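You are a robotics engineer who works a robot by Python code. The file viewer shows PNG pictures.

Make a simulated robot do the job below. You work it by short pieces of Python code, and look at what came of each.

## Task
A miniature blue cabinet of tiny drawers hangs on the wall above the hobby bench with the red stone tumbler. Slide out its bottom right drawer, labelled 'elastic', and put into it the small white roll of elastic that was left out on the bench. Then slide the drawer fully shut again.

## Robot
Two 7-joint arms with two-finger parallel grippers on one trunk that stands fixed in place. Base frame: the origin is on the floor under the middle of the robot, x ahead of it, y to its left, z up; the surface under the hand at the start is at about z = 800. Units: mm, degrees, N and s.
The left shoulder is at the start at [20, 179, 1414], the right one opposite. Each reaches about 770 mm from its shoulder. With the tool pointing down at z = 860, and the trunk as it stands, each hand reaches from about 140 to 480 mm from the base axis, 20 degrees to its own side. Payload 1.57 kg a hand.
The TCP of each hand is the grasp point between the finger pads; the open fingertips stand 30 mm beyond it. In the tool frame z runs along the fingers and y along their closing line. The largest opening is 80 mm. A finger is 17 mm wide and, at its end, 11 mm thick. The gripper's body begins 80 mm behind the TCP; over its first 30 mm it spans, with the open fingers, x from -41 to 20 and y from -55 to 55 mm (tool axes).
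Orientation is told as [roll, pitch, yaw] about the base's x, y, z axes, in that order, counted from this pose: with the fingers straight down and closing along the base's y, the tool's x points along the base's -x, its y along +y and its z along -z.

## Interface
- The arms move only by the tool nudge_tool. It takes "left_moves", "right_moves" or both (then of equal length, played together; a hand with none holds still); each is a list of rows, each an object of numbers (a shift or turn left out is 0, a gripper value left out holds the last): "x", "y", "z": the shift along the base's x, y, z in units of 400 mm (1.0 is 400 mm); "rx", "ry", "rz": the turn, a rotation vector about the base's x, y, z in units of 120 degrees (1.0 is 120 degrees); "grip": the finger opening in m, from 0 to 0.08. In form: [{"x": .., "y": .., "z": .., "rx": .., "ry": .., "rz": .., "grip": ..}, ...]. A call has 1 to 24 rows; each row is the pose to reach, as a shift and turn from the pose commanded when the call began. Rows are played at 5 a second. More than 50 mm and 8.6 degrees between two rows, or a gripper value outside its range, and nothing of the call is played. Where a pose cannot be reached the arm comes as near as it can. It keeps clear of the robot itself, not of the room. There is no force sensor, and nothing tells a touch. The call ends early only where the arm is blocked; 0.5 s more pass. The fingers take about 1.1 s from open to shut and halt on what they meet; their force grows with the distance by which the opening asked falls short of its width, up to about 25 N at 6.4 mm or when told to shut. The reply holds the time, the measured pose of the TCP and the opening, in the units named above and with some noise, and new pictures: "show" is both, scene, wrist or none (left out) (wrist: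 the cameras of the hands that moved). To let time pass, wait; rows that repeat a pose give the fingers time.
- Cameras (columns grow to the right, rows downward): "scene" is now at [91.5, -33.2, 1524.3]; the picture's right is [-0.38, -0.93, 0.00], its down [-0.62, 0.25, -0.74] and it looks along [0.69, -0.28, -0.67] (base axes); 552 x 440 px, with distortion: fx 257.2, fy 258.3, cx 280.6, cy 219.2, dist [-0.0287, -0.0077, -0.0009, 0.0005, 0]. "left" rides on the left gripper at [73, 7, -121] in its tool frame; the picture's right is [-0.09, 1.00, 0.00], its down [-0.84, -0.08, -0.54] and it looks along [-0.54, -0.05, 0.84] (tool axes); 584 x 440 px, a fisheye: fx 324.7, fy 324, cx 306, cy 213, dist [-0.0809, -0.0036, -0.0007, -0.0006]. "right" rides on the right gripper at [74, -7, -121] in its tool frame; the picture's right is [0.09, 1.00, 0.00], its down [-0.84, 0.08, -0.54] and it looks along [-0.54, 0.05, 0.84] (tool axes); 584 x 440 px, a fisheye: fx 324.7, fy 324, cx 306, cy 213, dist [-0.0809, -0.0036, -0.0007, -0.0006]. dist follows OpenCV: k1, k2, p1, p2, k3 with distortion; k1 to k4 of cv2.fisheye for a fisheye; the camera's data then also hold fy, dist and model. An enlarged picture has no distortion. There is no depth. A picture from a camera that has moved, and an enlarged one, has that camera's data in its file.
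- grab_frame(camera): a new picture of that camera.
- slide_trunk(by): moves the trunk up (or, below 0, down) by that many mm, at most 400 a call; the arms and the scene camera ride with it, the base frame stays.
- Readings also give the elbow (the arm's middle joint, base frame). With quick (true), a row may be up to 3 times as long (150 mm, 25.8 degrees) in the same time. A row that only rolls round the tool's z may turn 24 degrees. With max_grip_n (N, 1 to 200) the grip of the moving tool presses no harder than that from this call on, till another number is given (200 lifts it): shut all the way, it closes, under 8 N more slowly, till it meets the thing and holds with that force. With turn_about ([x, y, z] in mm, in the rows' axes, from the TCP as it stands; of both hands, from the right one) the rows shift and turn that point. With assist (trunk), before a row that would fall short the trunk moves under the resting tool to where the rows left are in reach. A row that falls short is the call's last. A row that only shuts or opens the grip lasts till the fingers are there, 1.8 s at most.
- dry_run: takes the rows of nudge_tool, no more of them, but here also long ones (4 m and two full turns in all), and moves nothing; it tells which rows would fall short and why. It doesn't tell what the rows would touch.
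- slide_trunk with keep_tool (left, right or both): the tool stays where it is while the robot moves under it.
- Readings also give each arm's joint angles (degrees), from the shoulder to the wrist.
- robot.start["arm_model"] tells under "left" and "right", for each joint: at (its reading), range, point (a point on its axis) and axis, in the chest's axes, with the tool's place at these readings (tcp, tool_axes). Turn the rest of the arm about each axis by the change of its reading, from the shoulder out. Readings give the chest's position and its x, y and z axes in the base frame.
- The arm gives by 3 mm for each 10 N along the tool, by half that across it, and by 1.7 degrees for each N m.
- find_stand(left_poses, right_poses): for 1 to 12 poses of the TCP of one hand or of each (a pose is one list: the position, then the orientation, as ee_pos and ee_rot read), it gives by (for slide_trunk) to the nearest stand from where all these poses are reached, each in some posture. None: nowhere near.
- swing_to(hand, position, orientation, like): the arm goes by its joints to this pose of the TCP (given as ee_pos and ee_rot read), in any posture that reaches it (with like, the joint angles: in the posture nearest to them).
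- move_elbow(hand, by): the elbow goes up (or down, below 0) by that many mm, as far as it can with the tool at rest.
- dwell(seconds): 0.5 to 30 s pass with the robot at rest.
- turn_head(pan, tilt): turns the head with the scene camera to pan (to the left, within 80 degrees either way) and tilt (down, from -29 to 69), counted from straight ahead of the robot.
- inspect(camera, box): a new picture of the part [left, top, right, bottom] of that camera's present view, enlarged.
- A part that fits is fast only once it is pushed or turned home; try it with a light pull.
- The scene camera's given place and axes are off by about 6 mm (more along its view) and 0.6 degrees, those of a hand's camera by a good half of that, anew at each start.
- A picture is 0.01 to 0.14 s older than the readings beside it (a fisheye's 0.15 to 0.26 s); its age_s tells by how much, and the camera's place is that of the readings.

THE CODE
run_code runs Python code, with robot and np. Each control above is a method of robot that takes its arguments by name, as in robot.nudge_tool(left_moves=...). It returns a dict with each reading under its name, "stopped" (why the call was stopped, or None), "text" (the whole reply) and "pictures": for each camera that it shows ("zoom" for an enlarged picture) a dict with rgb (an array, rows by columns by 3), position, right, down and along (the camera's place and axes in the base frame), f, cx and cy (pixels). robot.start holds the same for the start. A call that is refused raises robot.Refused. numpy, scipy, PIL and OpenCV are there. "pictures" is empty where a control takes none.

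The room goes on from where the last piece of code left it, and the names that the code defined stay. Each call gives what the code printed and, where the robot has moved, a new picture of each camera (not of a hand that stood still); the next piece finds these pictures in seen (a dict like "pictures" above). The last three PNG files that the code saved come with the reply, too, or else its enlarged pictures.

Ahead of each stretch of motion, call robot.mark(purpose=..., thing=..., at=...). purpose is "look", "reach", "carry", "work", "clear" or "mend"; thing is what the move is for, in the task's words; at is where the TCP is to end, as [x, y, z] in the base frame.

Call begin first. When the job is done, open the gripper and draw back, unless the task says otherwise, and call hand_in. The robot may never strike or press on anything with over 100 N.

Request:
begin()

```text
The code runs in /workdir/runs/start0.
time_s: 0.0
left_ee_pos: [337.5, -32.8, 1583.1]
left_ee_rot: [-0.1, 0.0, 0.1]
left_grip_width: 79.8
left_joint angles: [149.0, -2.7, -112.3, 46.0, -30.7, 115.2, -129.4]
left_elbow: [181.5, 137.5, 1657.2]
right_ee_pos: [234.0, -247.7, 1558.2]
right_ee_rot: [0.0, 0.0, 0.0]
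right_grip_width: 80.1
right_joint angles: [1.0, 134.7, 42.6, 95.5, -34.4, 115.2, -143.2]
right_elbow: [35.2, -372.0, 1632.7]
trunk travel left (down, up): [-467.0, 103.0]
chest position: [0.3, 0.8, 1413.8]
chest axes: [[1.0, 0.0, 0.0], [0.0, 1.0, 0.0], [0.0, 0.0, 1.0]]
head pan, tilt: [-22.2, 42.0]
at 0 s; pictures: scene, right, left
```

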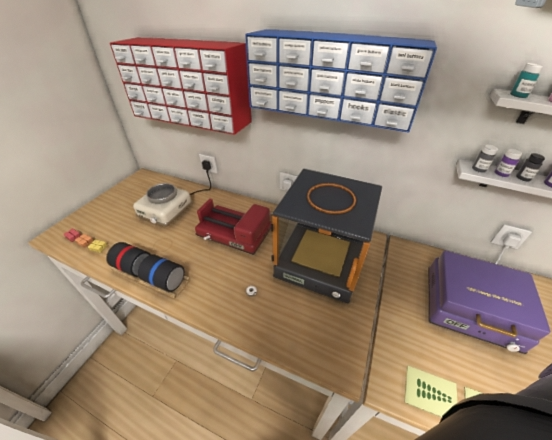

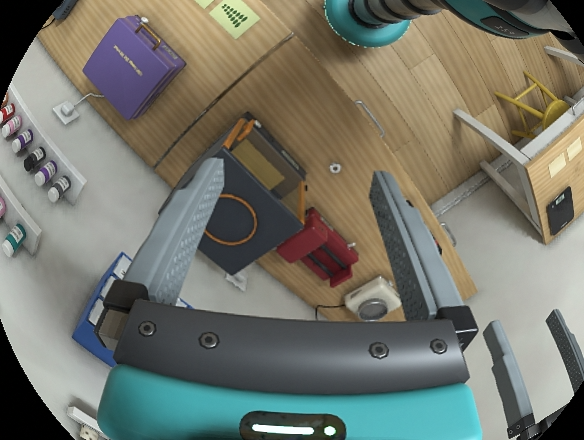

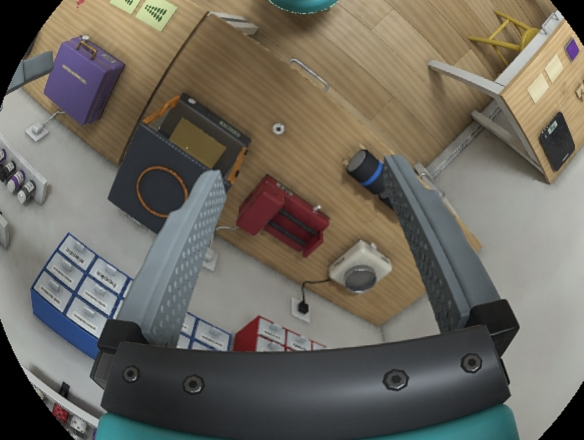

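```python
import pprint
s=robot.start
for k,v in s.items():
    if k!='pictures': pprint.pprint((k,v),width=160)
for k,p in s['pictures'].items():
    print(k,{a:(b if a!='rgb' else b.shape) for a,b in p.items()})
r=robot.inspect(camera='scene',box=[340,60,440,140])
z1=r['pictures']['zoom']
print({a:(b if a!='rgb' else b.shape) for a,b in z1.items()})
r=robot.inspect(camera='scene',box=[215,260,295,324])
z2=r['pictures']['zoom']
r=robot.inspect(camera='scene',box=[235,15,445,150])
z3=r['pictures']['zoom']
```

```text
('stopped', None)
('text',
 'time_s: 0.0\n'
 'left_ee_pos: [337.5, -32.8, 1583.1]\n'
 'left_ee_rot: [-0.1, 0.0, 0.1]\n'
 'left_grip_width: 79.8\n'
 'left_joint angles: [149.0, -2.7, -112.3, 46.0, -30.7, 115.2, -129.4]\n'
 'left_elbow: [181.5, 137.5, 1657.2]\n'
 'right_ee_pos: [234.0, -247.7, 1558.2]\n'
 'right_ee_rot: [0.0, 0.0, 0.0]\n'
 'right_grip_width: 80.1\n'
 'right_joint angles: [1.0, 134.7, 42.6, 95.5, -34.4, 115.2, -143.2]\n'
 'right_elbow: [35.2, -372.0, 1632.7]\n'
 'trunk travel left (down, up): [-467.0, 103.0]\n'
 'chest position: [0.3, 0.8, 1413.8]\n'
 'chest axes: [[1.0, 0.0, 0.0], [0.0, 1.0, 0.0], [0.0, 0.0, 1.0]]\n'
 'head pan, tilt: [-22.2, 42.0]')
('time_s', 0.0)
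('left_ee_pos', [337.5, -32.8, 1583.1])
('left_ee_rot', [-0.1, 0.0, 0.1])
('left_grip_width', 79.8)
('left_joint angles', [149.0, -2.7, -112.3, 46.0, -30.7, 115.2, -129.4])
('left_elbow', [181.5, 137.5, 1657.2])
('right_ee_pos', [234.0, -247.7, 1558.2])
('right_ee_rot', [0.0, 0.0, 0.0])
('right_grip_width', 80.1)
('right_joint angles', [1.0, 134.7, 42.6, 95.5, -34.4, 115.2, -143.2])
('right_elbow', [35.2, -372.0, 1632.7])
('trunk travel left (down, up)', [-467.0, 103.0])
('chest position', [0.3, 0.8, 1413.8])
('chest axes', [[1.0, 0.0, 0.0], [0.0, 1.0, 0.0], [0.0, 0.0, 1.0]])
('head pan, tilt', [-22.2, 42.0])
('arm_model',
 {'left': {'at': [148.96, -2.74, -112.28, 45.97, -30.69, 115.16, -129.42],
           'axis': [[0.0, -1.0, 0.0],
                    [-0.8568, 0.0, 0.5157],
                    [-0.5151, 0.0478, -0.8558],
                    [0.8022, 0.3786, -0.4617],
                    [-0.5751, 0.6978, -0.427],
                    [0.7717, 0.6359, -0.0002],
                    [-0.0011, 0.0016, 1.0]],
           'point': [[20.0, 113.2, 0.0],
                     [20.0, 179.2, 0.0],
                     [65.0, 175.0, 74.8],
                     [178.5, 139.1, 242.6],
                     [232.6, 96.3, 301.3],
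                     [337.7, -31.2, 379.4],
                     [337.7, -31.3, 324.4]],
           'range': [[-66.0, 170.0], [-23.0, 147.0], [-147.0, 147.0], [2.0, 144.0], [-164.0, 164.0], [-115.0, 115.0], [-172.0, 172.0]],
           'slides': [False, False, False, False, False, False, False],
           'tcp': [337.9, -31.6, 169.4],
           'tool_axes': [[-1.0, -0.0013, -0.0011], [-0.0013, 1.0, -0.0016], [0.0011, -0.0016, -1.0]]},
  'right': {'at': [1.0, 134.65, 42.63, 95.48, -34.42, 115.16, -143.24],
            'axis': [[0.0, -1.0, 0.0],
                     [-0.9998, 0.0, -0.0175],
                     [-0.0123, -0.7114, 0.7027],
                     [-0.6863, 0.5171, 0.5115],
                     [0.7251, 0.5417, 0.4253],
                     [-0.5985, 0.8011, -0.0001],
                     [0.0001, 0.0, -1.0]],
            'point': [[20.0, -113.2, 0.0],
                      [20.0, -179.2, 0.0],
                      [18.9, -241.4, 61.4],
                      [37.0, -372.9, 218.6],
                      [101.0, -345.1, 276.3],
                      [233.5, -246.1, 354.1],
                      [233.5, -246.1, 299.1]],
            'range': [[-66.0, 170.0], [-23.0, 147.0], [-147.0, 147.0], [2.0, 144.0], [-164.0, 164.0], [-115.0, 115.0], [-172.0, 172.0]],
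            'slides': [False, False, False, False, False, False, False],
            'tcp': [233.6, -246.1, 144.1],
            'tool_axes': [[-1.0, 0.0, -0.0001], [0.0, 1.0, 0.0], [0.0001, 0.0, -1.0]]}})
scene {'position': array([  91.5,  -33.2, 1524.3]), 'right': array([-0.3779, -0.9259,  0.    ]), 'down': array([-0.6192,  0.2527, -0.7435]), 'along': array([ 0.6884, -0.2809, -0.6688]), 'f': 257.2, 'cx': 280.6, 'cy': 219.2, 'fy': 258.3, 'dist': array([-0.0287, -0.0077, -0.0009,  0.0005,  0.    ]), 'model': 'radial', 'age_s': 0.045, 'rgb': (440, 552, 3)}
right {'position': array([ 159.2, -254.4, 1678.4]), 'right': array([-9.290e-02,  9.957e-01,  4.000e-04]), 'down': array([0.8361, 0.0778, 0.543 ]), 'along': array([ 0.5406,  0.0508, -0.8397]), 'f': 324.7, 'cx': 306.0, 'cy': 213.0, 'fy': 324.0, 'dist': array([-0.0809, -0.0036, -0.0007, -0.0006]), 'model': 'fisheye', 'age_s': 0.232, 'rgb': (440, 584, 3)}
left {'position': array([ 264.4,  -24. , 1703.3]), 'right': array([ 0.0915,  0.9958, -0.0012]), 'down': array([ 0.836 , -0.0761,  0.5434]), 'along': array([ 0.541 , -0.0507, -0.8395]), 'f': 324.7, 'cx': 306.0, 'cy': 213.0, 'fy': 324.0, 'dist': array([-0.0809, -0.0036, -0.0007, -0.0006]), 'model': 'fisheye', 'age_s': 0.192, 'rgb': (440, 584, 3)}
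{'position': array([  91.5,  -33.2, 1524.3]), 'right': array([-0.3779, -0.9259,  0.    ]), 'down': array([-0.6192,  0.2527, -0.7435]), 'along': array([ 0.6884, -0.2809, -0.6688]), 'f': 1364.2, 'cx': -316.2, 'cy': 862.4, 'age_s': 0.045, 'rgb': (443, 552, 3)}
at 0 s; pictures: 002_zoom.png, 003_zoom.png, 004_zoom.png
```

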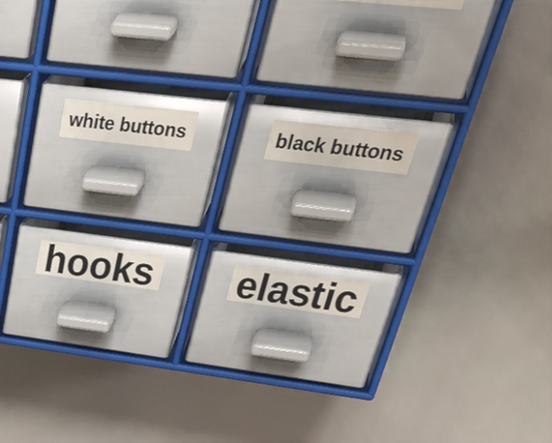

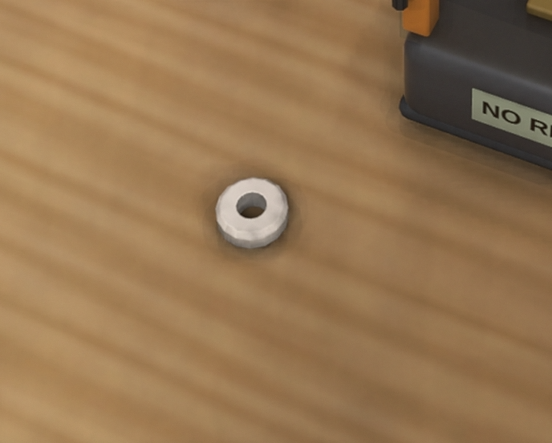

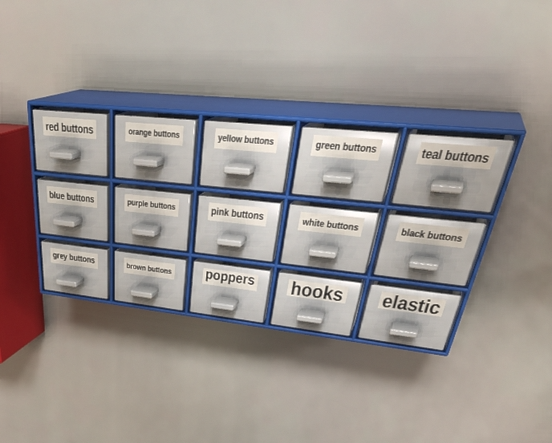

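```python
import cv2
from PIL import Image
from scipy.spatial.transform import Rotation as Rot
from scipy.optimize import least_squares
np.set_printoptions(precision=1,suppress=True)
def ray(p,u,v):
    fy=p.get('fy',p['f'])
    K=np.array([[p['f'],0,p['cx']],[0,fy,p['cy']],[0,0,1.]])
    pt=np.array([[[u,v]]],float)
    m=p.get('model')
    if m=='fisheye': xy=cv2.fisheye.undistortPoints(pt,K,np.array(p['dist'],float)[:4])[0,0]
    elif m=='radial': xy=cv2.undistortPoints(pt,K,np.array(p['dist'],float))[0,0]
    else: xy=np.array([(u-p['cx'])/p['f'],(v-p['cy'])/fy])
    d=xy[0]*p['right']+xy[1]*p['down']+p['along']
    return np.array(p['position'],float),d/np.linalg.norm(d)
def proj(p,P):
    P=np.atleast_2d(np.array(P,float))-p['position']
    c=np.stack([P@p['right'],P@p['down'],P@p['along']],1)
    fy=p.get('fy',p['f'])
    K=np.array([[p['f'],0,p['cx']],[0,fy,p['cy']],[0,0,1.]])
    m=p.get('model')
    if m=='fisheye': return cv2.fisheye.projectPoints(c[None],np.zeros(3),np.zeros(3),K,np.array(p['dist'],float)[:4])[0][0]
    if m=='radial': return cv2.projectPoints(c,np.zeros(3),np.zeros(3),K,np.array(p['dist'],float))[0][:,0]
    return np.stack([c[:,0]/c[:,2]*p['f']+p['cx'],c[:,1]/c[:,2]*fy+p['cy']],1)
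def tri(*obs):
    A=np.zeros((3,3));b=np.zeros(3);rs=[]
    for p,u,v in obs:
        o,d=ray(p,u,v);M=np.eye(3)-np.outer(d,d);A+=M;b+=M@o;rs.append((o,M))
    X=np.linalg.solve(A,b)
    return X,np.array([np.linalg.norm(M@(X-o)) for o,M in rs])
def onplane(p,u,v,P0,n=(0,0,1)):
    o,d=ray(p,u,v);n=np.array(n,float)
    P0=np.array([0,0,P0]) if np.isscalar(P0) else np.array(P0)
    return o+d*((P0-o)@n)/(d@n)
def zoom(cam,box):
    return robot.inspect(camera=cam,box=list(box))['pictures']['zoom']
zl1=zoom('left',[20,220,150,340])
zl2=zoom('left',[240,95,320,160])
zr2=zoom('right',[295,135,375,200])
```

```text
at 0 s; pictures: 005_zoom.png, 006_zoom.png, 007_zoom.png
```

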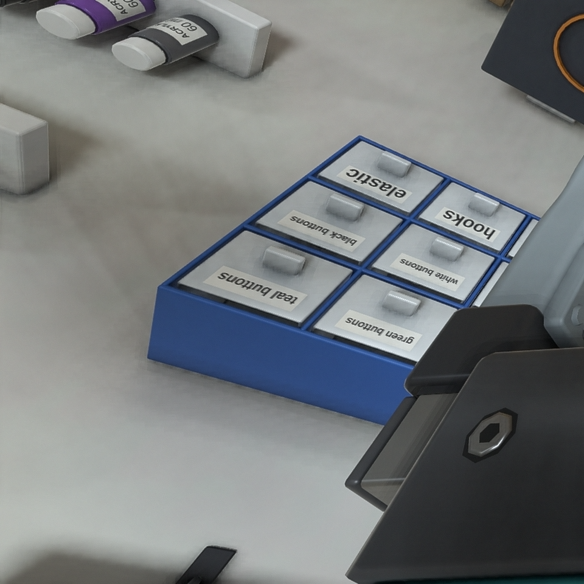

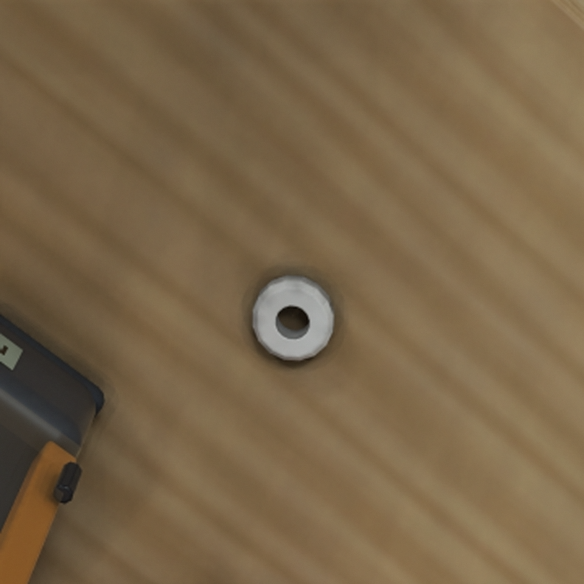

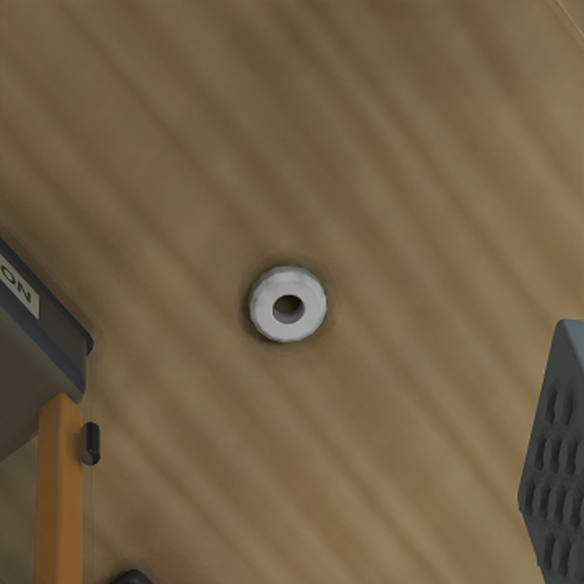

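```python
for z in (zl1,zl2,zr2,z2): print({a:(b if a!='rgb' else b.shape) for a,b in z.items()})
print('roll',tri((z2,251,205),(zl2,292,322),(zr2,288,309)))
print('roll',tri((z2,251,205),(zl2,292,322)),tri((zl2,292,322),(zr2,288,309)))
print('BR corner',tri((z1,373,399),(zl1,360,136)))
print('TR corner',tri((z3,526,133),(zl1,158,287)))
print('TR back corner',tri((z3,521,114),(zl1,148,357)))
print('knob el',tri((z1,280,350),(zl1,395,163)))
print('knob hooks',tri((z1,85,321),(zl1,484,204)))
print('knob black',tri((z1,323,210),(zl1,344,207)))
print('cross el top left',tri((z1,205,237),(zl1,408,219)))
print('cross el bot left',tri((z1,177,365),(zl1,448,178)))
print('el top right',tri((z1,414,262),(zl1,308,176)))
print('cross 2',tri((z1,243,89),(zl1,360,268)))
```

```text
{'position': array([ 264.4,  -24. , 1703.3]), 'right': array([ 0.1,  1. , -0. ]), 'down': array([ 0.8, -0.1,  0.5]), 'along': array([ 0.5, -0.1, -0.8]), 'f': 513.0, 'cx': 857.5, 'cy': 94.8, 'age_s': 0.192, 'rgb': (584, 584, 3)}
{'position': array([ 264.4,  -24. , 1703.3]), 'right': array([ 0.1,  1. , -0. ]), 'down': array([ 0.8, -0.1,  0.5]), 'along': array([ 0.5, -0.1, -0.8]), 'f': 2178.6, 'cx': 481.1, 'cy': 900.6, 'age_s': 0.192, 'rgb': (584, 584, 3)}
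{'position': array([ 159.2, -254.4, 1678.4]), 'right': array([-0.1,  1. ,  0. ]), 'down': array([0.8, 0.1, 0.5]), 'along': array([ 0.5,  0.1, -0.8]), 'f': 2178.6, 'cx': 87.9, 'cy': 609.6, 'age_s': 0.232, 'rgb': (584, 584, 3)}
{'position': array([  91.5,  -33.2, 1524.3]), 'right': array([-0.4, -0.9,  0. ]), 'down': array([-0.6,  0.3, -0.7]), 'along': array([ 0.7, -0.3, -0.7]), 'f': 1761.3, 'cx': 452.9, 'cy': -278.3, 'age_s': 0.045, 'rgb': (443, 552, 3)}
roll (array([ 552. , -126.6,  807.8]), array([6.8, 5.9, 4.5]))
roll (array([ 541.9, -123. ,  825.2]), array([5.3, 5.3])) (array([ 545.7, -130.1,  823.3]), array([3.2, 3.2]))
BR corner (array([ 561.2, -596.2, 1250.3]), array([7.5, 7.5]))
TR corner (array([ 564.7, -602. , 1440.7]), array([8.4, 8.4]))
TR back corner (array([ 656.7, -695.1, 1439.9]), array([8.4, 8.4]))
knob el (array([ 584.9, -551.9, 1272.6]), array([7.9, 7.9]))
knob hooks (array([ 653.8, -487.6, 1271.3]), array([7.3, 7.3]))
knob black (array([ 587.7, -556.1, 1335.1]), array([8.2, 8.2]))
cross el top left (array([ 628., -529., 1315.]), array([8.5, 8.5]))
cross el bot left (array([ 626.5, -528.7, 1253. ]), array([7.6, 7.6]))
el top right (array([ 560.7, -592.4, 1316.2]), array([8.4, 8.4]))
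cross 2 (array([ 628.1, -529.5, 1377.7]), array([7.9, 7.9]))
at 0 s; pictures: none, as the robot has not moved
```

```python
S0=robot.start['pictures']
za=zoom('scene',[20,200,200,344])
zb=zoom('scene',[220,310,400,440])
zc=zoom('scene',[370,95,420,135])
```

```text
at 0 s; pictures: 008_zoom.png, 009_zoom.png, 010_zoom.png
```

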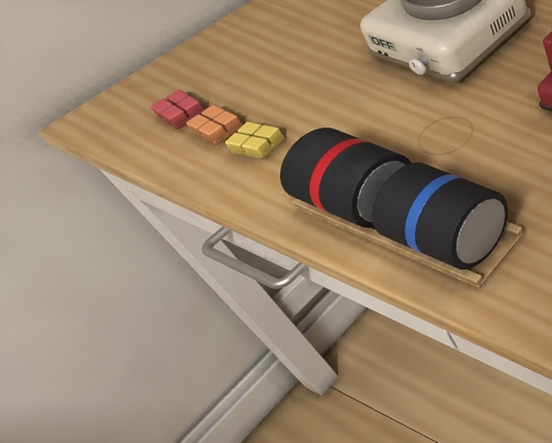

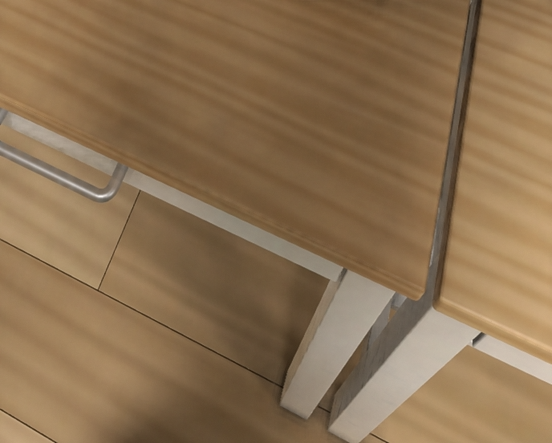

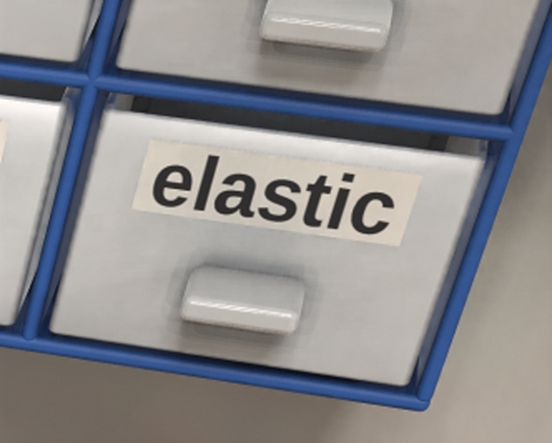

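```python
np.set_printoptions(precision=2,suppress=True)
A=onplane(za,41,131,800);B=onplane(zb,420,293,800)
print(A,B,np.degrees(np.arctan2(*(A-B)[1::-1])))
for pts in ([(z3,27,100),(z3,526,133)],[(z3,41,292),(z3,447,356)]):
    a=onplane(*pts[0],1440 if pts[0][2]<200 else 1250);b=onplane(*pts[1],1440 if pts[0][2]<200 else 1250)
    print(a,b,np.degrees(np.arctan2(*(a-b)[1::-1])),np.linalg.norm(a-b))
a=onplane(zl1,158,287,1440);b=onplane(zl1,414,364,1440);print(a,b,np.degrees(np.arctan2(*(b-a)[1::-1])))
a=onplane(zl1,360,136,1250);b=onplane(zl1,535,217,1250);print(a,b,np.degrees(np.arctan2(*(b-a)[1::-1])))
# printer corners
for uv in [(305,169),(382,185),(370,237),(270,217)]: print('printer',onplane(S0['scene'],*uv,1050))
print('L printer', tri((S0['scene'],382,185),(S0['left'],108,199)), tri((S0['scene'],270,217),(S0['right'],302,223)), tri((S0['scene'],305,169),(S0['right'],233,275)))
# roll size
print(np.linalg.norm(onplane(zl2,252,320,812)-onplane(zl2,334,320,812)))
print(np.linalg.norm(onplane(z2,216,210,812)-onplane(z2,289,210,812)))
AM=robot.start['arm_model']
def fk(q,hand='right',chest=np.array([0.3,0.8,1413.8])):
    m=AM[hand];R=np.eye(3);t=np.zeros(3);pts=[]
    for i in range(7):
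        a=np.array(m['axis'][i]);a=a/np.linalg.norm(a);p=np.array(m['point'][i])
        pts.append(R@p+t+chest)
        Ri=Rot.from_rotvec(a*np.radians(q[i]-m['at'][i])).as_matrix()
        t=R@(p-Ri@p)+t;R=R@Ri
    return R@np.array(m['tcp'])+t+chest,R@np.array(m['tool_axes']).T,np.array(pts)
R0=np.diag([-1.,1,-1])
def rpy2R(rpy): return Rot.from_euler('xyz',rpy,degrees=True).as_matrix()@R0
def R2rpy(R): return Rot.from_matrix(R@R0.T).as_euler('xyz',degrees=True)
def ik(P,R,q0,chestz=1413.8,hand='right',w=0.02):
    rg=np.array(AM[hand]['range']);q0=np.clip(q0,rg[:,0]+.5,rg[:,1]-.5)
    def f(q):
        p,r,_=fk(q,hand,np.array([.3,.8,chestz]))
        return np.r_[p-P,Rot.from_matrix(r@R.T).as_rotvec()*300,w*(q-q0)]
    s=least_squares(f,q0,bounds=(rg[:,0],rg[:,1]))
    return s.x,np.linalg.norm(s.fun[:6])
print(fk(robot.start['right_joint angles'])[:2])
```

```text
[1086.92  640.81  800.  ] [ 168.89 -265.96  800.  ] 44.64675180787184
[ 896.3  -259.57 1440.  ] [ 544.1  -567.72 1440.  ] 41.18312294574287 467.96778364191755
[ 891.79 -257.54 1250.  ] [ 556.96 -581.2  1250.  ] 44.02928661283326 465.6896840184396
[ 567.21 -620.54 1440.  ] [ 692.96 -476.8  1440.  ] 48.82025099653899
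[ 560.67 -607.26 1250.  ] [ 700.65 -468.06 1250.  ] 44.84089477823447
printer [ 790.87 -411.36 1050.  ]
printer [ 608.24 -599.94 1050.  ]
printer [ 429.77 -419.27 1050.  ]
printer [ 599.29 -208.53 1050.  ]
L printer (array([ 574.15, -570.67, 1082.19]), array([6.73, 6.73])) (array([ 612.01, -218.21, 1031.08]), array([6.49, 6.49])) (array([ 759.13, -392.52, 1073.32]), array([1.86, 1.86]))
34.08907535014981
33.74444715215992
(array([ 233.73, -245.27, 1557.81]), array([[-1.,  0., -0.],
       [ 0.,  1., -0.],
       [ 0., -0., -1.]]))
at 0 s; pictures: none, as the robot has not moved
```

```python
yaw=-45.4
def frame(yaw):
    a=np.radians(yaw);return np.array([np.cos(a),np.sin(a),0]),np.array([-np.sin(a),np.cos(a),0])
N,U=frame(yaw);Z=np.array([0,0,1.])
def W(n,u,z): return n*N+u*U+z*Z
def toW(P): return np.array([P@N,P@U,P[2]])
cur={'P':np.array(robot.start['right_ee_pos']),'R':rpy2R(robot.start['right_ee_rot'])}
def mkrows(poses,P0=None,R_0=None):
    P0=cur['P'] if P0 is None else P0;R_0=cur['R'] if R_0 is None else R_0
    rows=[]
    for ps in poses:
        P,R=ps[0],ps[1]
        d=(P-P0)/400;rv=np.degrees(Rot.from_matrix(R@R_0.T).as_rotvec())/120
        row=dict(x=d[0],y=d[1],z=d[2],rx=rv[0],ry=rv[1],rz=rv[2])
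        row={k:float(v) for k,v in row.items()}
        if len(ps)>2 and ps[2] is not None: row['grip']=float(ps[2])/1000
        rows.append(row)
    return rows
def slerp(Ra,Rb,t): return Rot.from_rotvec(Rot.from_matrix(Rb@Ra.T).as_rotvec()*t).as_matrix()@Ra
def ease(n,a=0.25):
    t=(np.arange(n)+.5)/n;v=np.minimum(1,np.minimum(t/a,(1-t)/a));return np.cumsum(v)/v.sum()
def bez(pts,t):
    pts=[np.array(p,float) for p in pts]
    while len(pts)>1: pts=[a*(1-t)+b*t for a,b in zip(pts,pts[1:])]
    return pts[0]
def steps(poses,P0=None,R_0=None):
    pp=[(cur['P'] if P0 is None else P0,cur['R'] if R_0 is None else R_0)]+list(poses)
    return max(np.linalg.norm(a[0]-b[0]) for a,b in zip(pp,pp[1:])),max(np.degrees(Rot.from_matrix(a[1]@b[1].T).magnitude()) for a,b in zip(pp,pp[1:]))
Rk=rpy2R([0,-90,yaw])
print(toW(np.array([585,-552,1273.])),toW(np.array([561,-596,1250.])))
Ppre=W(700,28,1273)
poses=[(bez([cur['P'],W(560,20,1300),Ppre],t),slerp(cur['R'],Rk,t),None) for t in ease(20)]
print(steps(poses))
print(robot.dry_run(right_moves=mkrows(poses+[(W(745,28,1273),Rk),(W(787,28,1273),Rk)]))['text'])
Rp=rpy2R([0,-30,5]);Rpl=rpy2R([0,-30,yaw])
ps=[list(W(787,28,1273))+[0,-90,yaw], [535,-128,830,0,-30,5], list(W(765,28,1290))+[0,-30,yaw], list(W(750,28,1370))+[0,-30,yaw]]
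ps=[[float(x) for x in p] for p in ps]
print(robot.find_stand(right_poses=ps)['text'])
for cz in (1414,1340,1300):
  print(cz)
  for p in ps:
    q,e=ik(np.array(p[:3]),rpy2R(p[3:]),np.array([40,50,30,50,0,30,-40.]),cz);print(q,e,fk(q,chest=np.array([0,0,cz]))[2][3])
```

```text
[ 803.8    28.95 1273.  ] [ 818.28  -19.04 1250.  ]
(np.float64(39.299092964485595), np.float64(6.570969695683067))
right hand would fall short: row 22 (row 22: joint 1, 2, 5 at its end (1 is at the shoulder); short by 7.0 mm and 0.0 degrees; another posture of the arm reaches the last pose; with assist the robot looks for a place from which the rows are in reach)
by: None
1414
[ 48.67  -2.49  54.93  75.15  -9.33 -15.1  -30.16] 0.01420318441457419 [ 249.95 -189.68 1233.43]
[ 40.14  -5.96  19.46  11.6  -18.33 -20.73  -5.38] 12.755000603930664 [ 227.75 -158.29 1209.06]
[ 75.12  22.15  26.9   44.36 -26.32 -87.74   5.31] 0.013137544407033522 [ 282.48 -300.84 1370.4 ]
[ 84.77  21.91  23.84  44.15 -29.6  -95.77   3.89] 0.01306094546200475 [ 287.16 -298.43 1415.54]
1340
[ 54.7   -2.33  51.8   81.23 -18.23 -25.65 -24.92] 0.01433259594087073 [ 268.33 -189.6  1185.66]
[ 27.86 -14.89  21.87  52.84 -14.66 -47.19 -17.06] 0.015234370586561534 [ 175.99 -114.55 1101.08]
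[ 88.69  24.9   20.4   33.24 -27.09 -90.12   7.01] 0.013204979863378527 [ 280.52 -310.73 1360.59]
[108.62  26.73  10.1   12.12 -26.86 -88.57  11.49] 0.7325693832236901 [ 255.46 -314.57 1448.77]
1300
[ 58.14  -1.2   49.12  82.68 -22.15 -30.93 -22.2 ] 0.01431883358164346 [ 277.43 -194.5  1161.83]
[ 25.49 -16.39  18.77  65.01 -13.91 -56.99 -17.05] 0.01565672851230792 [ 165.51 -105.76 1057.04]
[103.86  27.85  11.31  12.1  -25.53 -84.28  11.77] 0.7268166430688375 [ 260.83 -320.1  1387.99]
[112.87  26.15   7.84  11.61 -26.68 -90.49  11.14] 14.02223550985566 [ 248.37 -310.98 1426.79]
at 0 s; pictures: scene
```

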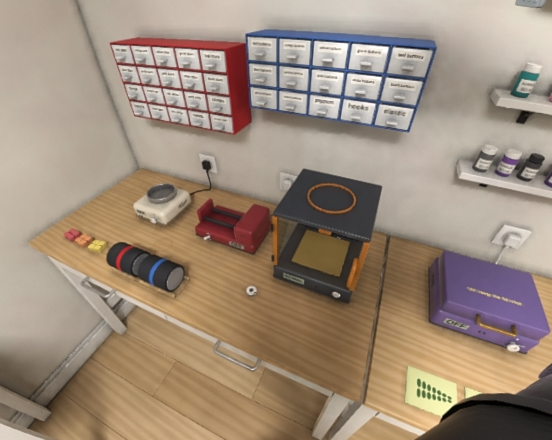

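```python
def tip2tcp(T,R): return T-30*R[:,2]
for tilt in (30,35,40):
    Rp=rpy2R([0,-tilt,0]);Rpl=rpy2R([0,-tilt,yaw])
    ps=[list(W(787,28,1273))+[0,-90,yaw], list(tip2tcp(np.array([550,-128,806.]),Rp))+[0,-tilt,0], list(tip2tcp(W(798,28,1262),Rpl))+[0,-tilt,yaw], list(tip2tcp(W(780,28,1330),Rpl))+[0,-tilt,yaw]]
    ps=[[float(x) for x in p] for p in ps]
    print(tilt,robot.find_stand(right_poses=ps)['text'])
    for cz in (1370,1350,1330):
        print(cz,[ (round(ik(np.array(p[:3]),rpy2R(p[3:]),np.array([50,20,30,50,0,-30,-20.]),cz)[0][3]), round(ik(np.array(p[:3]),rpy2R(p[3:]),np.array([50,20,30,50,0,-30,-20.]),cz)[1],1)) for p in ps])
q0=np.array(robot.start['right_joint angles'])
for n_ in (620,680):
  for seed in ([30,20,30,100,0,-30,-30.],[30,60,40,100,-30,30,-80.],[20,70,60,100,-30,50,-100.]):
    q1,e=ik(W(n_,28,1273),Rk,np.array(seed),1355)
    print(n_,q1,e,fk(q1,chest=np.array([0,0,1355]))[2][3])
    path=np.array([toW(fk(q0+(q1-q0)*t,chest=np.array([0,0,1355]))[0]) for t in np.linspace(0,1,9)])
    print(path.T.round(0))
```

```text
30 by: None
1370 [(79, np.float64(0.0)), (40, np.float64(0.0)), (13, np.float64(0.4)), (16, np.float64(0.1))]
1350 [(81, np.float64(0.0)), (50, np.float64(0.0)), (12, np.float64(3.5)), (12, np.float64(4.9))]
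1330 [(82, np.float64(0.0)), (57, np.float64(0.0)), (12, np.float64(7.3)), (12, np.float64(10.6))]
35 by: None
1370 [(79, np.float64(0.0)), (45, np.float64(0.0)), (41, np.float64(0.0)), (42, np.float64(0.0))]
1350 [(81, np.float64(0.0)), (53, np.float64(0.0)), (38, np.float64(0.0)), (37, np.float64(0.0))]
1330 [(82, np.float64(0.0)), (60, np.float64(0.0)), (34, np.float64(0.0)), (30, np.float64(0.0))]
40 by: None
1370 [(79, np.float64(0.0)), (47, np.float64(0.0)), (53, np.float64(0.0)), (54, np.float64(0.0))]
1350 [(81, np.float64(0.0)), (55, np.float64(0.0)), (51, np.float64(0.0)), (51, np.float64(0.0))]
1330 [(82, np.float64(0.0)), (62, np.float64(0.0)), (49, np.float64(0.0)), (47, np.float64(0.0))]
620 [ 29.47 -21.3   38.14 124.04 -22.23 -39.94 -17.33] 0.007882445734450462 [ 175.96  -89.67 1124.23]
[[ 339.  362.  385.  421.  476.  543.  604.  637.  620.]
 [  -7.   24.   40.   24.  -20.  -70.  -92.  -61.   27.]
 [1499. 1496. 1527. 1569. 1589. 1563. 1486. 1377. 1273.]]
620 [ 30.95 -23.    40.04 124.04 -20.65 -39.08 -20.75] 0.01579437574300843 [ 180.11  -82.17 1130.18]
[[ 339.  360.  382.  418.  473.  540.  603.  637.  620.]
 [  -7.   23.   37.   19.  -29.  -81. -103.  -68.   27.]
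 [1499. 1497. 1531. 1574. 1594. 1567. 1487. 1376. 1273.]]
620 [ -42.86  140.88    2.73  124.01 -164.     92.41  -30.25] 0.04756105850491138 [ 194.95 -361.89 1502.01]
[[ 339.  405.  465.  517.  560.  595.  618.  627.  620.]
 [  -7.   -8.  -20.  -34.  -42.  -39.  -25.   -1.   27.]
 [1499. 1457. 1422. 1397. 1378. 1362. 1342. 1313. 1273.]]
680 [ 36.41 -13.22  41.69 110.52 -20.85 -36.76 -16.05] 0.007500021150708697 [ 207.84 -130.9  1135.96]
[[ 339.  362.  389.  432.  495.  572.  645.  689.  680.]
 [  -7.   22.   31.    3.  -54. -111. -130.  -85.   27.]
 [1499. 1508. 1551. 1600. 1620. 1587. 1500. 1382. 1273.]]
680 [ 45.67 -21.3   53.72 110.52 -11.06 -33.17 -37.68] 0.011249250607120056 [ 231.72  -94.69 1171.62]
[[ 339.  353.  370.  405.  467.  549.  633.  687.  680.]
 [  -7.   17.   13.  -37. -118. -187. -199. -125.   27.]
 [1499. 1518. 1574. 1630. 1647. 1599. 1495. 1371. 1273.]]
680 [ -45.41  143.96   -1.21  110.49 -164.     79.67  -27.36] 0.05715925173943673 [ 207.26 -351.03 1499.92]
[[ 339.  412.  479.  539.  590.  631.  662.  679.  680.]
 [  -7.   -2.  -11.  -24.  -35.  -35.  -22.    0.   27.]
 [1499. 1459. 1425. 1399. 1381. 1366. 1347. 1317. 1273.]]
at 0 s; pictures: scene
```

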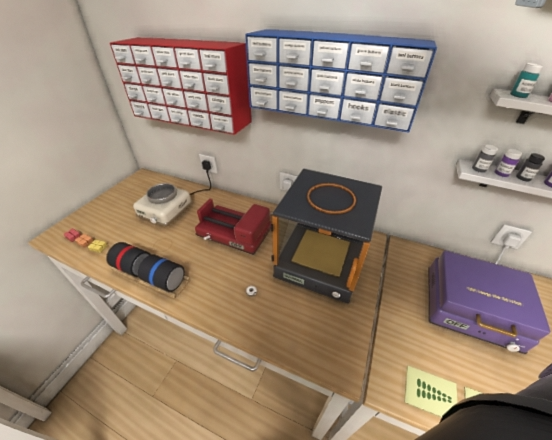

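```python
for tilt in (35,40,45):
    Rp=rpy2R([0,-tilt,0]);Rpl=rpy2R([0,-tilt,yaw])
    ps=[list(W(787,28,1273))+[0,-90,yaw], list(tip2tcp(np.array([550,-128,806.]),Rp))+[0,-tilt,0], list(tip2tcp(W(798,28,1262),Rpl))+[0,-tilt,yaw], list(tip2tcp(W(780,28,1330),Rpl))+[0,-tilt,yaw]]
    ps=[[float(x) for x in p] for p in ps]
    print(tilt,[robot.find_stand(right_poses=[p])['text'] for p in ps],robot.find_stand(right_poses=ps)['text'])
```

```text
35 ['by: -100.0', 'by: -200.0', 'by: None', 'by: 100.0'] by: None
40 ['by: -100.0', 'by: -200.0', 'by: 0.0', 'by: 100.0'] by: None
45 ['by: -100.0', 'by: -200.0', 'by: 0.0', 'by: 100.0'] by: -100.0
at 0 s; pictures: scene
```

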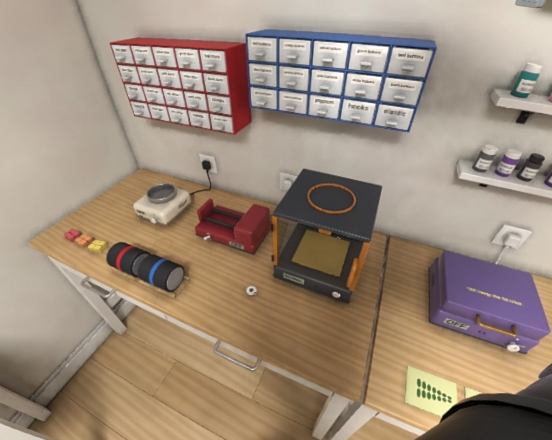

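```python
def ik2(P,R,q0,j2,chestz):
    rg=np.array(AM['right']['range']);q0=np.clip(q0,rg[:,0]+.5,rg[:,1]-.5)
    def f(q):
        p,r,_=fk(q,'right',np.array([.3,.8,chestz]))
        return np.r_[p-P,Rot.from_matrix(r@R.T).as_rotvec()*300,(q[1]-j2),0.001*(q-q0)]
    s=least_squares(f,q0,bounds=(rg[:,0],rg[:,1]))
    return s.x,np.linalg.norm(s.fun[:6])
q=np.array([36,-13,41,110,-20,-36,-16.])
for j2 in (0,15,30,45,60,75):
    q,e=ik2(W(680,28,1273),Rk,q,j2,1349)
    print(j2,q,round(e,2),fk(q,chest=np.array([0,0,1349]))[2][3])
    path=np.array([toW(fk(q0+(q-q0)*t,chest=np.array([0,0,1349]))[0]) for t in np.linspace(0,1,9)])
    print(path.T.round(0))
```

```text
0 [ 28.    -0.    28.15 110.87 -28.31 -45.     7.25] 0.0 [ 178.77 -192.53 1103.62]
[[ 339.  370.  405.  454.  519.  591.  655.  691.  680.]
 [  -7.   29.   50.   41.    4.  -40.  -64.  -44.   27.]
 [1493. 1494. 1526. 1566. 1586. 1563. 1490. 1384. 1273.]]
15 [ 21.82  15.    16.44 110.87 -30.63 -53.65  27.22] 0.0 [ 149.01 -262.28 1099.9 ]
[[ 339.  374.  414.  468.  533.  603.  662.  692.  680.]
 [  -7.   36.   65.   68.   45.   10.  -16.  -13.   27.]
 [1493. 1488. 1512. 1545. 1562. 1543. 1480. 1382. 1273.]]
30 [ 18.63  30.     5.87 110.87 -29.45 -61.93  44.  ] 0.0 [ 126.81 -327.28 1120.39]
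[[ 339.  376.  419.  475.  542.  611.  666.  694.  680.]
 [  -7.   42.   78.   89.   74.   44.   17.    8.   27.]
 [1493. 1485. 1504. 1532. 1547. 1528. 1470. 1378. 1273.]]
45 [ 18.61  45.    -5.7  110.87 -25.93 -69.46  59.64] 0.0 [ 113.04 -383.09 1160.94]
[[ 339.  376.  422.  480.  548.  617.  671.  695.  680.]
 [  -7.   46.   87.  104.   95.   69.   40.   24.   27.]
 [1493. 1482. 1498. 1523. 1534. 1516. 1460. 1373. 1273.]]
60 [ 24.79  60.   -22.58 110.88 -20.39 -76.03  75.59] 0.0 [ 108.74 -425.93 1219.2 ]
[[ 339.  377.  425.  487.  557.  625.  676.  697.  680.]
 [  -7.   48.   91.  111.  105.   82.   55.   34.   27.]
 [1493. 1481. 1494. 1515. 1522. 1501. 1446. 1364. 1273.]]
75 [ 76.96  74.55 -89.94 110.91  -9.16 -82.58 100.5 ] 0.11 [ 122.19 -452.32 1325.33]
[[ 339.  385.  448.  522.  597.  660.  696.  702.  680.]
 [  -7.   33.   60.   66.   56.   44.   37.   34.   27.]
 [1493. 1483. 1493. 1502. 1491. 1451. 1389. 1323. 1273.]]
at 0 s; pictures: none, as the robot has not moved
```

```python
q1,e=ik2(W(680,28,1273),Rk,np.array([21,20,13,110,-30,-56,33.]),20,1349)
robot.mark(purpose='reach',thing="knob of the bottom right drawer 'elastic'",at=[float(x) for x in W(785,28,1273)])
r=robot.slide_trunk(by=-65);print(r['text'])
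r=robot.swing_to(hand='right',position=[float(x) for x in W(680,28,1273)],orientation=[0,-90,yaw],like=[float(x) for x in q1]);print(r['text'])
cur={'P':W(680,28,1273),'R':Rk}
```

```text
time_s: 1.4
left_ee_pos: [337.5, -31.5, 1520.3]
left_ee_rot: [-0.1, 0.0, 0.1]
left_grip_width: 79.8
left_joint angles: [149.0, -2.9, -112.6, 45.8, -30.4, 115.1, -129.6]
left_elbow: [178.9, 140.1, 1592.5]
right_ee_pos: [232.7, -246.1, 1493.6]
right_ee_rot: [0.0, 0.0, 0.0]
right_grip_width: 80.1
right_joint angles: [1.0, 134.8, 42.6, 95.4, -34.4, 115.2, -143.3]
right_elbow: [34.5, -371.5, 1566.3]
trunk travel left (down, up): [-402.0, 168.0]
chest position: [-0.4, 1.3, 1348.0]
chest axes: [[1.0, 0.0, 0.0002], [0.0, 1.0, -0.0001], [-0.0002, 0.0001, 1.0]]
head pan, tilt: [-22.2, 42.0]
time_s: 6.3
left_ee_pos: [337.5, -31.7, 1520.4]
left_ee_rot: [-0.1, 0.0, 0.1]
left_grip_width: 79.8
left_joint angles: [148.9, -2.8, -112.2, 45.7, -30.7, 115.3, -129.5]
left_elbow: [181.2, 138.8, 1591.6]
right_ee_pos: [496.7, -463.3, 1273.0]
right_ee_rot: [-172.6, -89.9, 127.4]
right_grip_width: 80.1
right_joint angles: [37.0, 68.5, -41.3, 111.0, -16.1, -79.4, 86.0]
right_elbow: [111.5, -443.6, 1260.8]
trunk travel left (down, up): [-402.0, 168.0]
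chest position: [-0.3, 1.0, 1347.9]
chest axes: [[1.0, 0.0, 0.0001], [0.0, 1.0, 0.0001], [-0.0001, -0.0001, 1.0]]
head pan, tilt: [-22.2, 42.0]
at 6 s; pictures: scene, right, left
```

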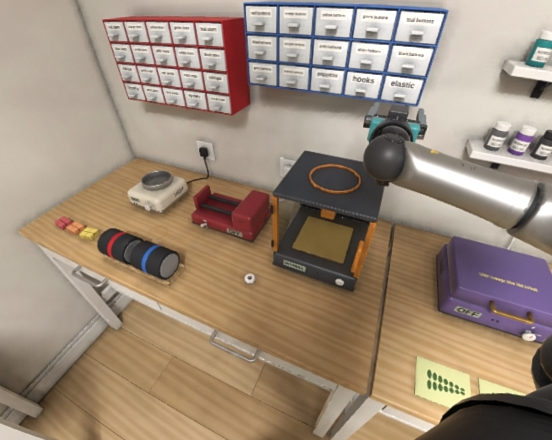

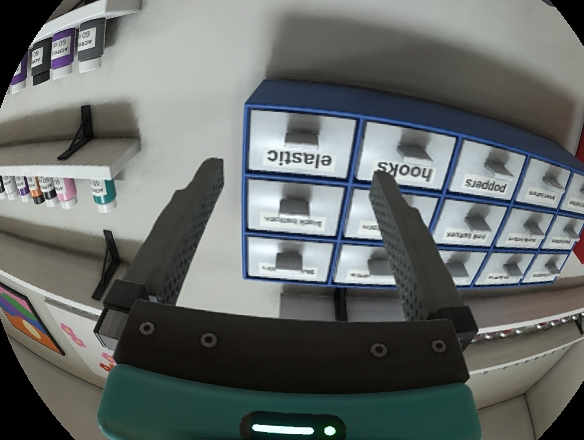

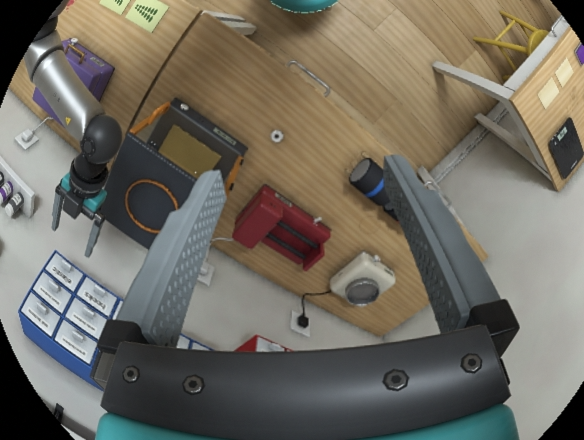

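```python
S1=dict(seen); rd1=r
zA=zoom('right',[236,70,376,190])
zB=zoom('right',[235,70,470,300])
zC=zoom('scene',[345,50,435,122])
```

```text
at 6 s; pictures: 037_zoom.png, 038_zoom.png, 039_zoom.png
```

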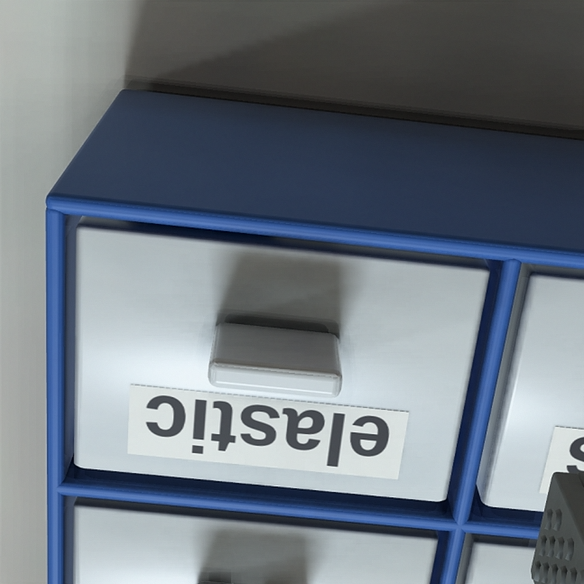

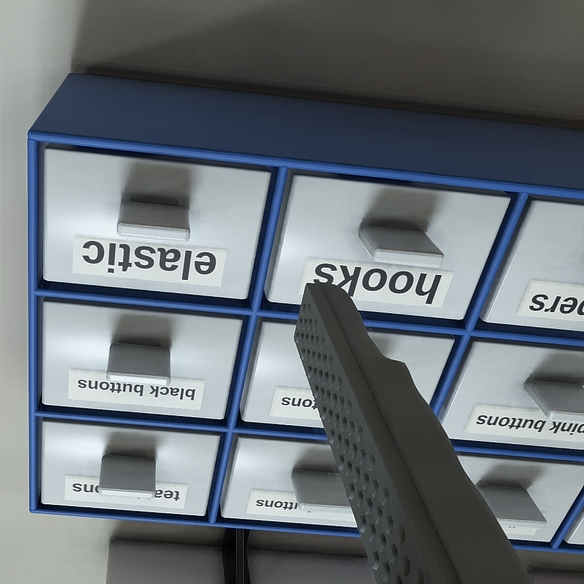

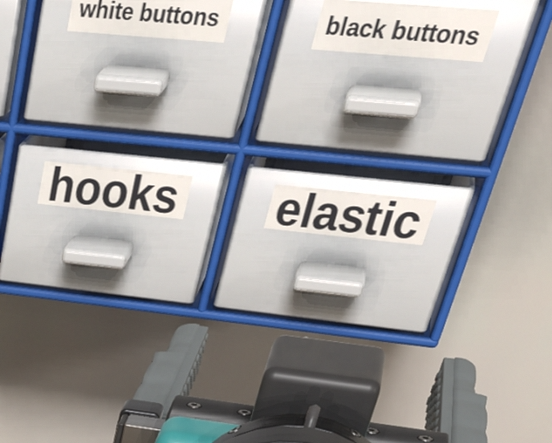

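```python
zD=zoom('right',[440,120,584,300])
zE=zoom('scene',[238,0,452,130])
zF=zoom('left',[15,180,145,330])
```

```text
at 6 s; pictures: 040_zoom.png, 041_zoom.png, 042_zoom.png
```

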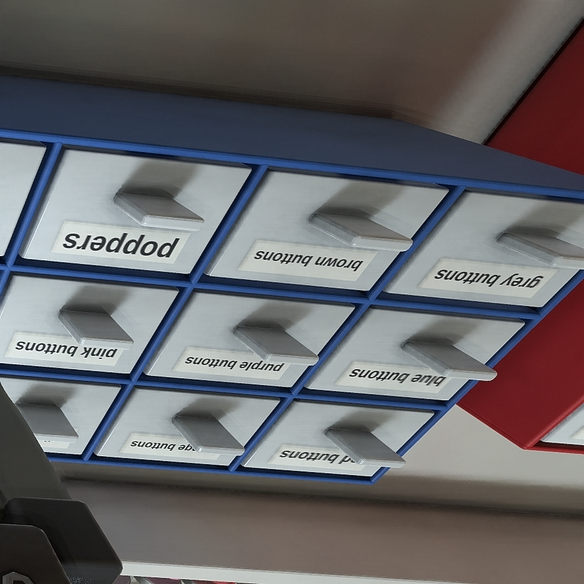

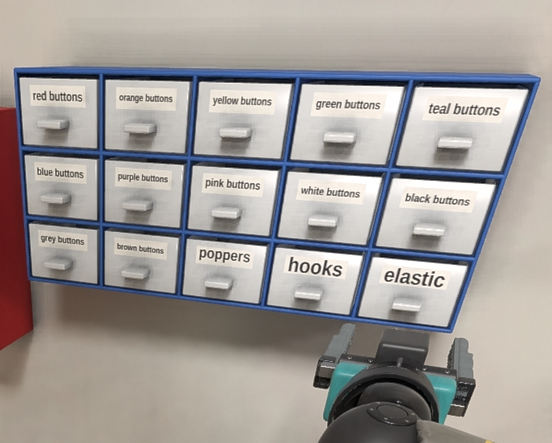

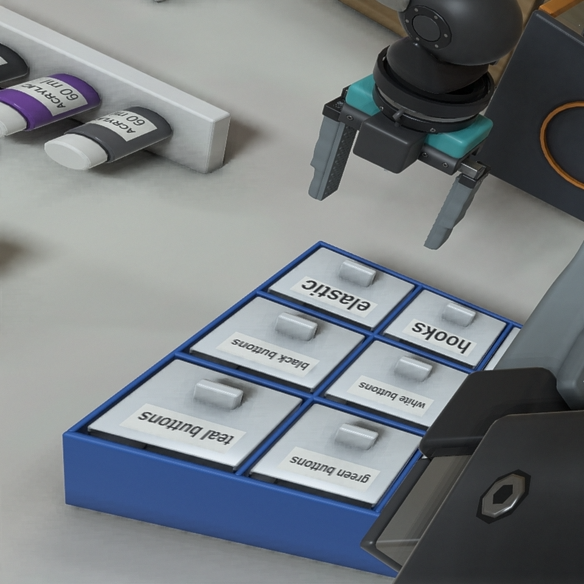

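```python
zG=zoom('right',[170,130,430,330])
zH=zoom('scene',[225,258,275,298])
zI=zoom('left',[247,106,307,166])
```

```text
at 6 s; pictures: 043_zoom.png, 044_zoom.png, 045_zoom.png
```

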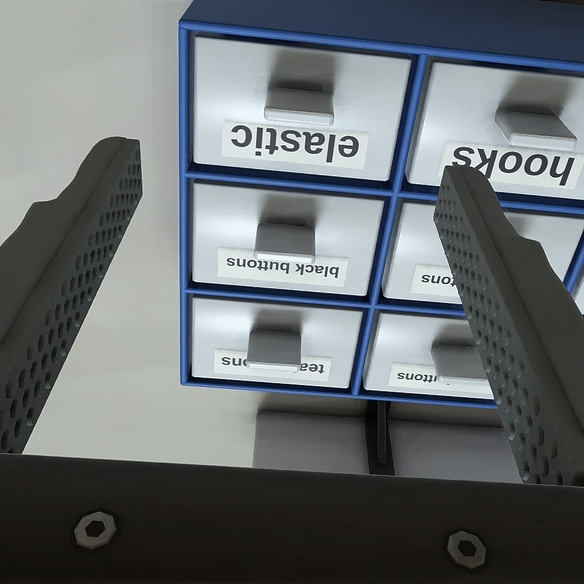

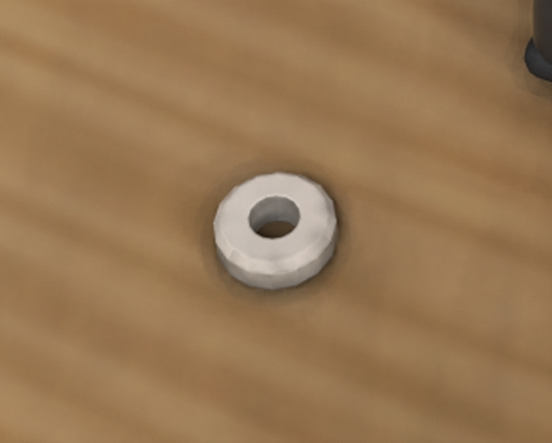

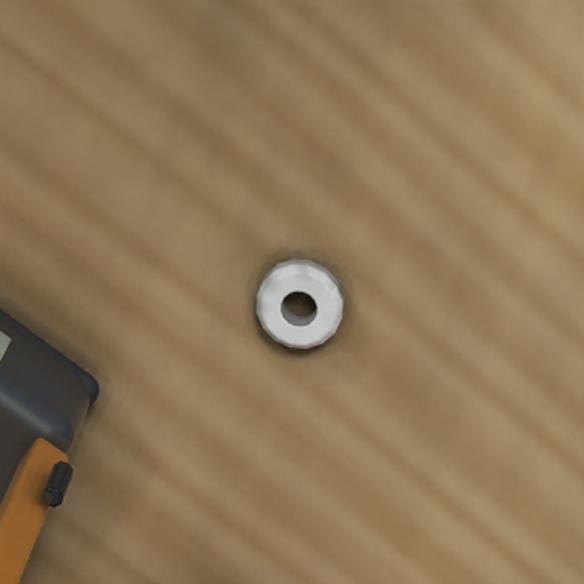

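```python
G=[('right',zA,{(0,0):(55,204),(1,0):(513,255),(0,1):(56,488),(1,1):(461,526)}),
('right',zB,{(0,0):(33,137),(1,0):(284,164),(2,0):(524,190),(0,1):(33,293),(1,1):(254,313),(2,1):(467,333),(0,2):(33,414),(1,2):(230,431),(0,3):(33,510),(1,3):(211,524),(3,3):(555,549)}),
('right',zD,{(2,0):(55,139),(3,0):(264,161),(4,0):(460,183),(2,1):(7,267),(3,1):(191,285),(4,1):(367,302),(5,1):(536,317),(3,2):(133,383),(4,2):(291,397),(5,2):(446,409),(3,3):(84,460),(4,3):(230,471),(5,3):(376,480)}),
('right',zG,{(0,0):(183,24),(1,0):(423,50),(0,1):(183,174),(1,1):(395,193),(0,2):(184,290),(1,2):(372,306),(0,3):(184,383),(1,3):(355,396)}),
('scene',zC,{(0,0):(434,342),(1,0):(205,314),(0,1):(491,172),(1,1):(243,149),(2,1):(10,127)}),
('scene',zE,{(0,0):(450,331),(1,0):(355,319),(2,0):(264,308),(3,0):(180,298),(4,0):(101,288),(5,0):(29,279),(0,1):(474,259),(1,1):(371,249),(2,1):(273,241),(3,1):(184,232),(4,1):(101,225),(5,1):(25,218),(0,2):(503,177),(1,2):(389,169),(2,2):(285,163),(3,2):(188,157),(4,2):(101,152),(5,2):(20,147),(0,3):(537,81),(1,3):(411,79),(2,3):(297,76),(3,3):(194,74),(4,3):(101,72),(5,3):(15,70)}),
('left',zF,{(0,0):(321,243),(1,0):(420,286),(0,1):(258,292),(1,1):(372,335),(0,2):(177,354),(1,2):(311,397),(0,3):(68,433),(1,3):(236,478)}),
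('scene',z1,{(0,0):(372,396),(1,0):(177,367),(0,1):(414,261),(1,1):(205,236),(0,2):(467,109),(1,2):(243,88),(2,1):(14,212),(2,2):(35,68)}),
('left',zl1,{(0,0):(360,138),(1,0):(448,178),(0,1):(308,176),(1,1):(408,219),(0,2):(244,225),(1,2):(360,268),(0,3):(162,286),(1,3):(303,331)})]
PT={'roll':[('scene',z2,251.5,205),('left',zl2,292,322),('right',zr2,288,309),('scene',zH,274,217),('left',zI,299,308)],
    'prc':[('scene',z2,401,110),('left',zl2,102,402),('right',zr2,92,347),('left',zI,97,393)]}
PT0={'roll':[550,-127,812.],'prc':[650,-190,805.]}
Pt1=np.array(rd1['right_ee_pos']);Rt1=rpy2R(rd1['right_ee_rot'])
# tool-frame features (camera, picture, tool pose, point fn, uv, sigma px)
TF=[('right',zG,Pt1,Rt1,lambda e:[e[0],-40,30],(126,138),3),('right',zG,Pt1,Rt1,lambda e:[e[0],40,30],(446,166),3),
    ('right',zG,Pt1,Rt1,lambda e:[e[1],-e[2],e[3]],(95,530),1.5),('right',zG,Pt1,Rt1,lambda e:[e[1],e[2],e[3]],(466,549),1.5),
    ('left',zF,Pt1,Rt1,lambda e:[-2,-44,30],(317,197),3),('left',zF,Pt1,Rt1,lambda e:[-2,44,30],(431,247),3),
    ('scene',zC,Pt1,Rt1,lambda e:[-4,44,30],(193,325),5),('scene',zC,Pt1,Rt1,lambda e:[-4,-44,30],(457,360),5)]
CI={'scene':0,'left':1,'right':2}
def corr(p,c):
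    M=np.stack([p['right'],p['down'],p['along']],1);q=dict(p)
    U_,_,Vt=np.linalg.svd(M);M=U_@Vt
    q['position']=p['position']+M@c[:3];M2=M@Rot.from_rotvec(np.radians(c[3:])).as_matrix()
    q['right'],q['down'],q['along']=M2.T;return q
def solve(verbose=True):
    names=list(PT)
    def f(x,show=False):
        C=x[:18].reshape(3,6);O=x[18:21];yw,w,h=x[21:24];e=x[24:28];X=x[28:].reshape(-1,3);n_,u_=frame(yw);res=[]
        for cam,p,d in G:
            P=[O+i*w*u_+j*h*Z for i,j in d];rr=proj(corr(p,C[CI[cam]]),P)-np.array(list(d.values()));res+=list(rr.ravel()/1.5)
            if show: print(cam,'rms',rr.std().round(2),rr.mean(0))
        for k,nm in enumerate(names):
            for cam,p,u,v in PT[nm]:
                rr=proj(corr(p,C[CI[cam]]),X[k])[0]-(u,v);res+=list(rr/2.5)
                if show: print(nm,cam,rr)
        for cam,p,Pt,Rt,fn,uv,sg in TF:
            rr=proj(corr(p,C[CI[cam]]),Pt+Rt@np.array(fn(e)))[0]-uv;res+=list(rr/sg)
            if show: print('tool',cam,rr)
        sg=np.array([[4,4,6,.4,.4,.4],[2.2,2.2,3,.25,.25,.25],[2.2,2.2,3,.25,.25,.25]])
        res+=list((C/sg).ravel())+[(e[0]-5)/2,(e[1]-20)/5,(e[3]+80)/10]
        return np.array(res)
    x0=np.r_[np.zeros(18),561,-596,1250,-45.4,93,62,5,20,20,-80,np.ravel([PT0[k] for k in names])]
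    s=least_squares(f,x0,loss='soft_l1');x=s.x
    if verbose: f(x,True)
    sd=np.sqrt(np.diag(np.linalg.inv(s.jac.T@s.jac)))
    print('cams',x[:18].reshape(3,6));print('O',x[18:21],sd[18:21],'yaw,w,h',x[21:24],sd[21:24],'e',x[24:28])
    for k,nm in enumerate(names): print(nm,x[28+3*k:31+3*k],sd[28+3*k:31+3*k])
    return x[:18].reshape(3,6),x[18:21],x[21:24],dict(zip(names,x[28:].reshape(-1,3)))
CC,O,(yawf,cw,ch),XP=solve()
```

```text
right rms 1.16 [-0.6  0.4]
right rms 0.76 [-0.12 -0.41]
right rms 1.6 [-0.02 -0.01]
right rms 0.51 [0.22 0.47]
scene rms 1.53 [-0.91 -0.5 ]
scene rms 0.87 [-0.11  0.06]
left rms 1.07 [0.02 0.04]
scene rms 1.32 [0.5 0.2]
left rms 1.0 [-0.19  0.17]
roll scene [0.57 2.25]
roll left [-1.38 -2.51]
roll right [0.24 0.85]
roll scene [-0.82 -0.25]
roll left [-0.1   2.95]
prc scene [-0.7  -2.01]
prc left [-0.04 -2.92]
prc right [-1.53 -0.99]
prc left [1.23 1.12]
tool right [12.64 -0.13]
tool right [-2.21  0.83]
tool right [ 0.02 -1.48]
tool right [-0.11  1.55]
tool left [ 5.61 -1.08]
tool left [-0.24 -2.14]
tool scene [2.8  5.23]
tool scene [-6.12  2.44]
cams [[-0.27  0.55 -3.68  0.11  0.29  0.03]
 [ 0.5  -1.88  7.24  0.26  0.39  0.08]
 [ 4.55 -1.24 -7.72  0.31  0.54 -0.38]]
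O [ 552.49 -581.05 1256.89] [1.32 1.34 1.31] yaw,w,h [-45.11  91.48  61.69] [0.16 0.4  0.26] e [ 10.19  19.76  18.5  -85.98]
roll [ 535.89 -120.29  830.3 ] [3.83 1.76 6.89]
prc [ 562.67 -202.54  827.66] [4.23 2.05 8.25]
at 6 s; pictures: none, as the robot has not moved
```

```python
zJ=zoom('right',[180,145,250,215])
zK=zoom('right',[350,155,420,225])
```

```text
at 6 s; pictures: 046_zoom.png, 047_zoom.png
```

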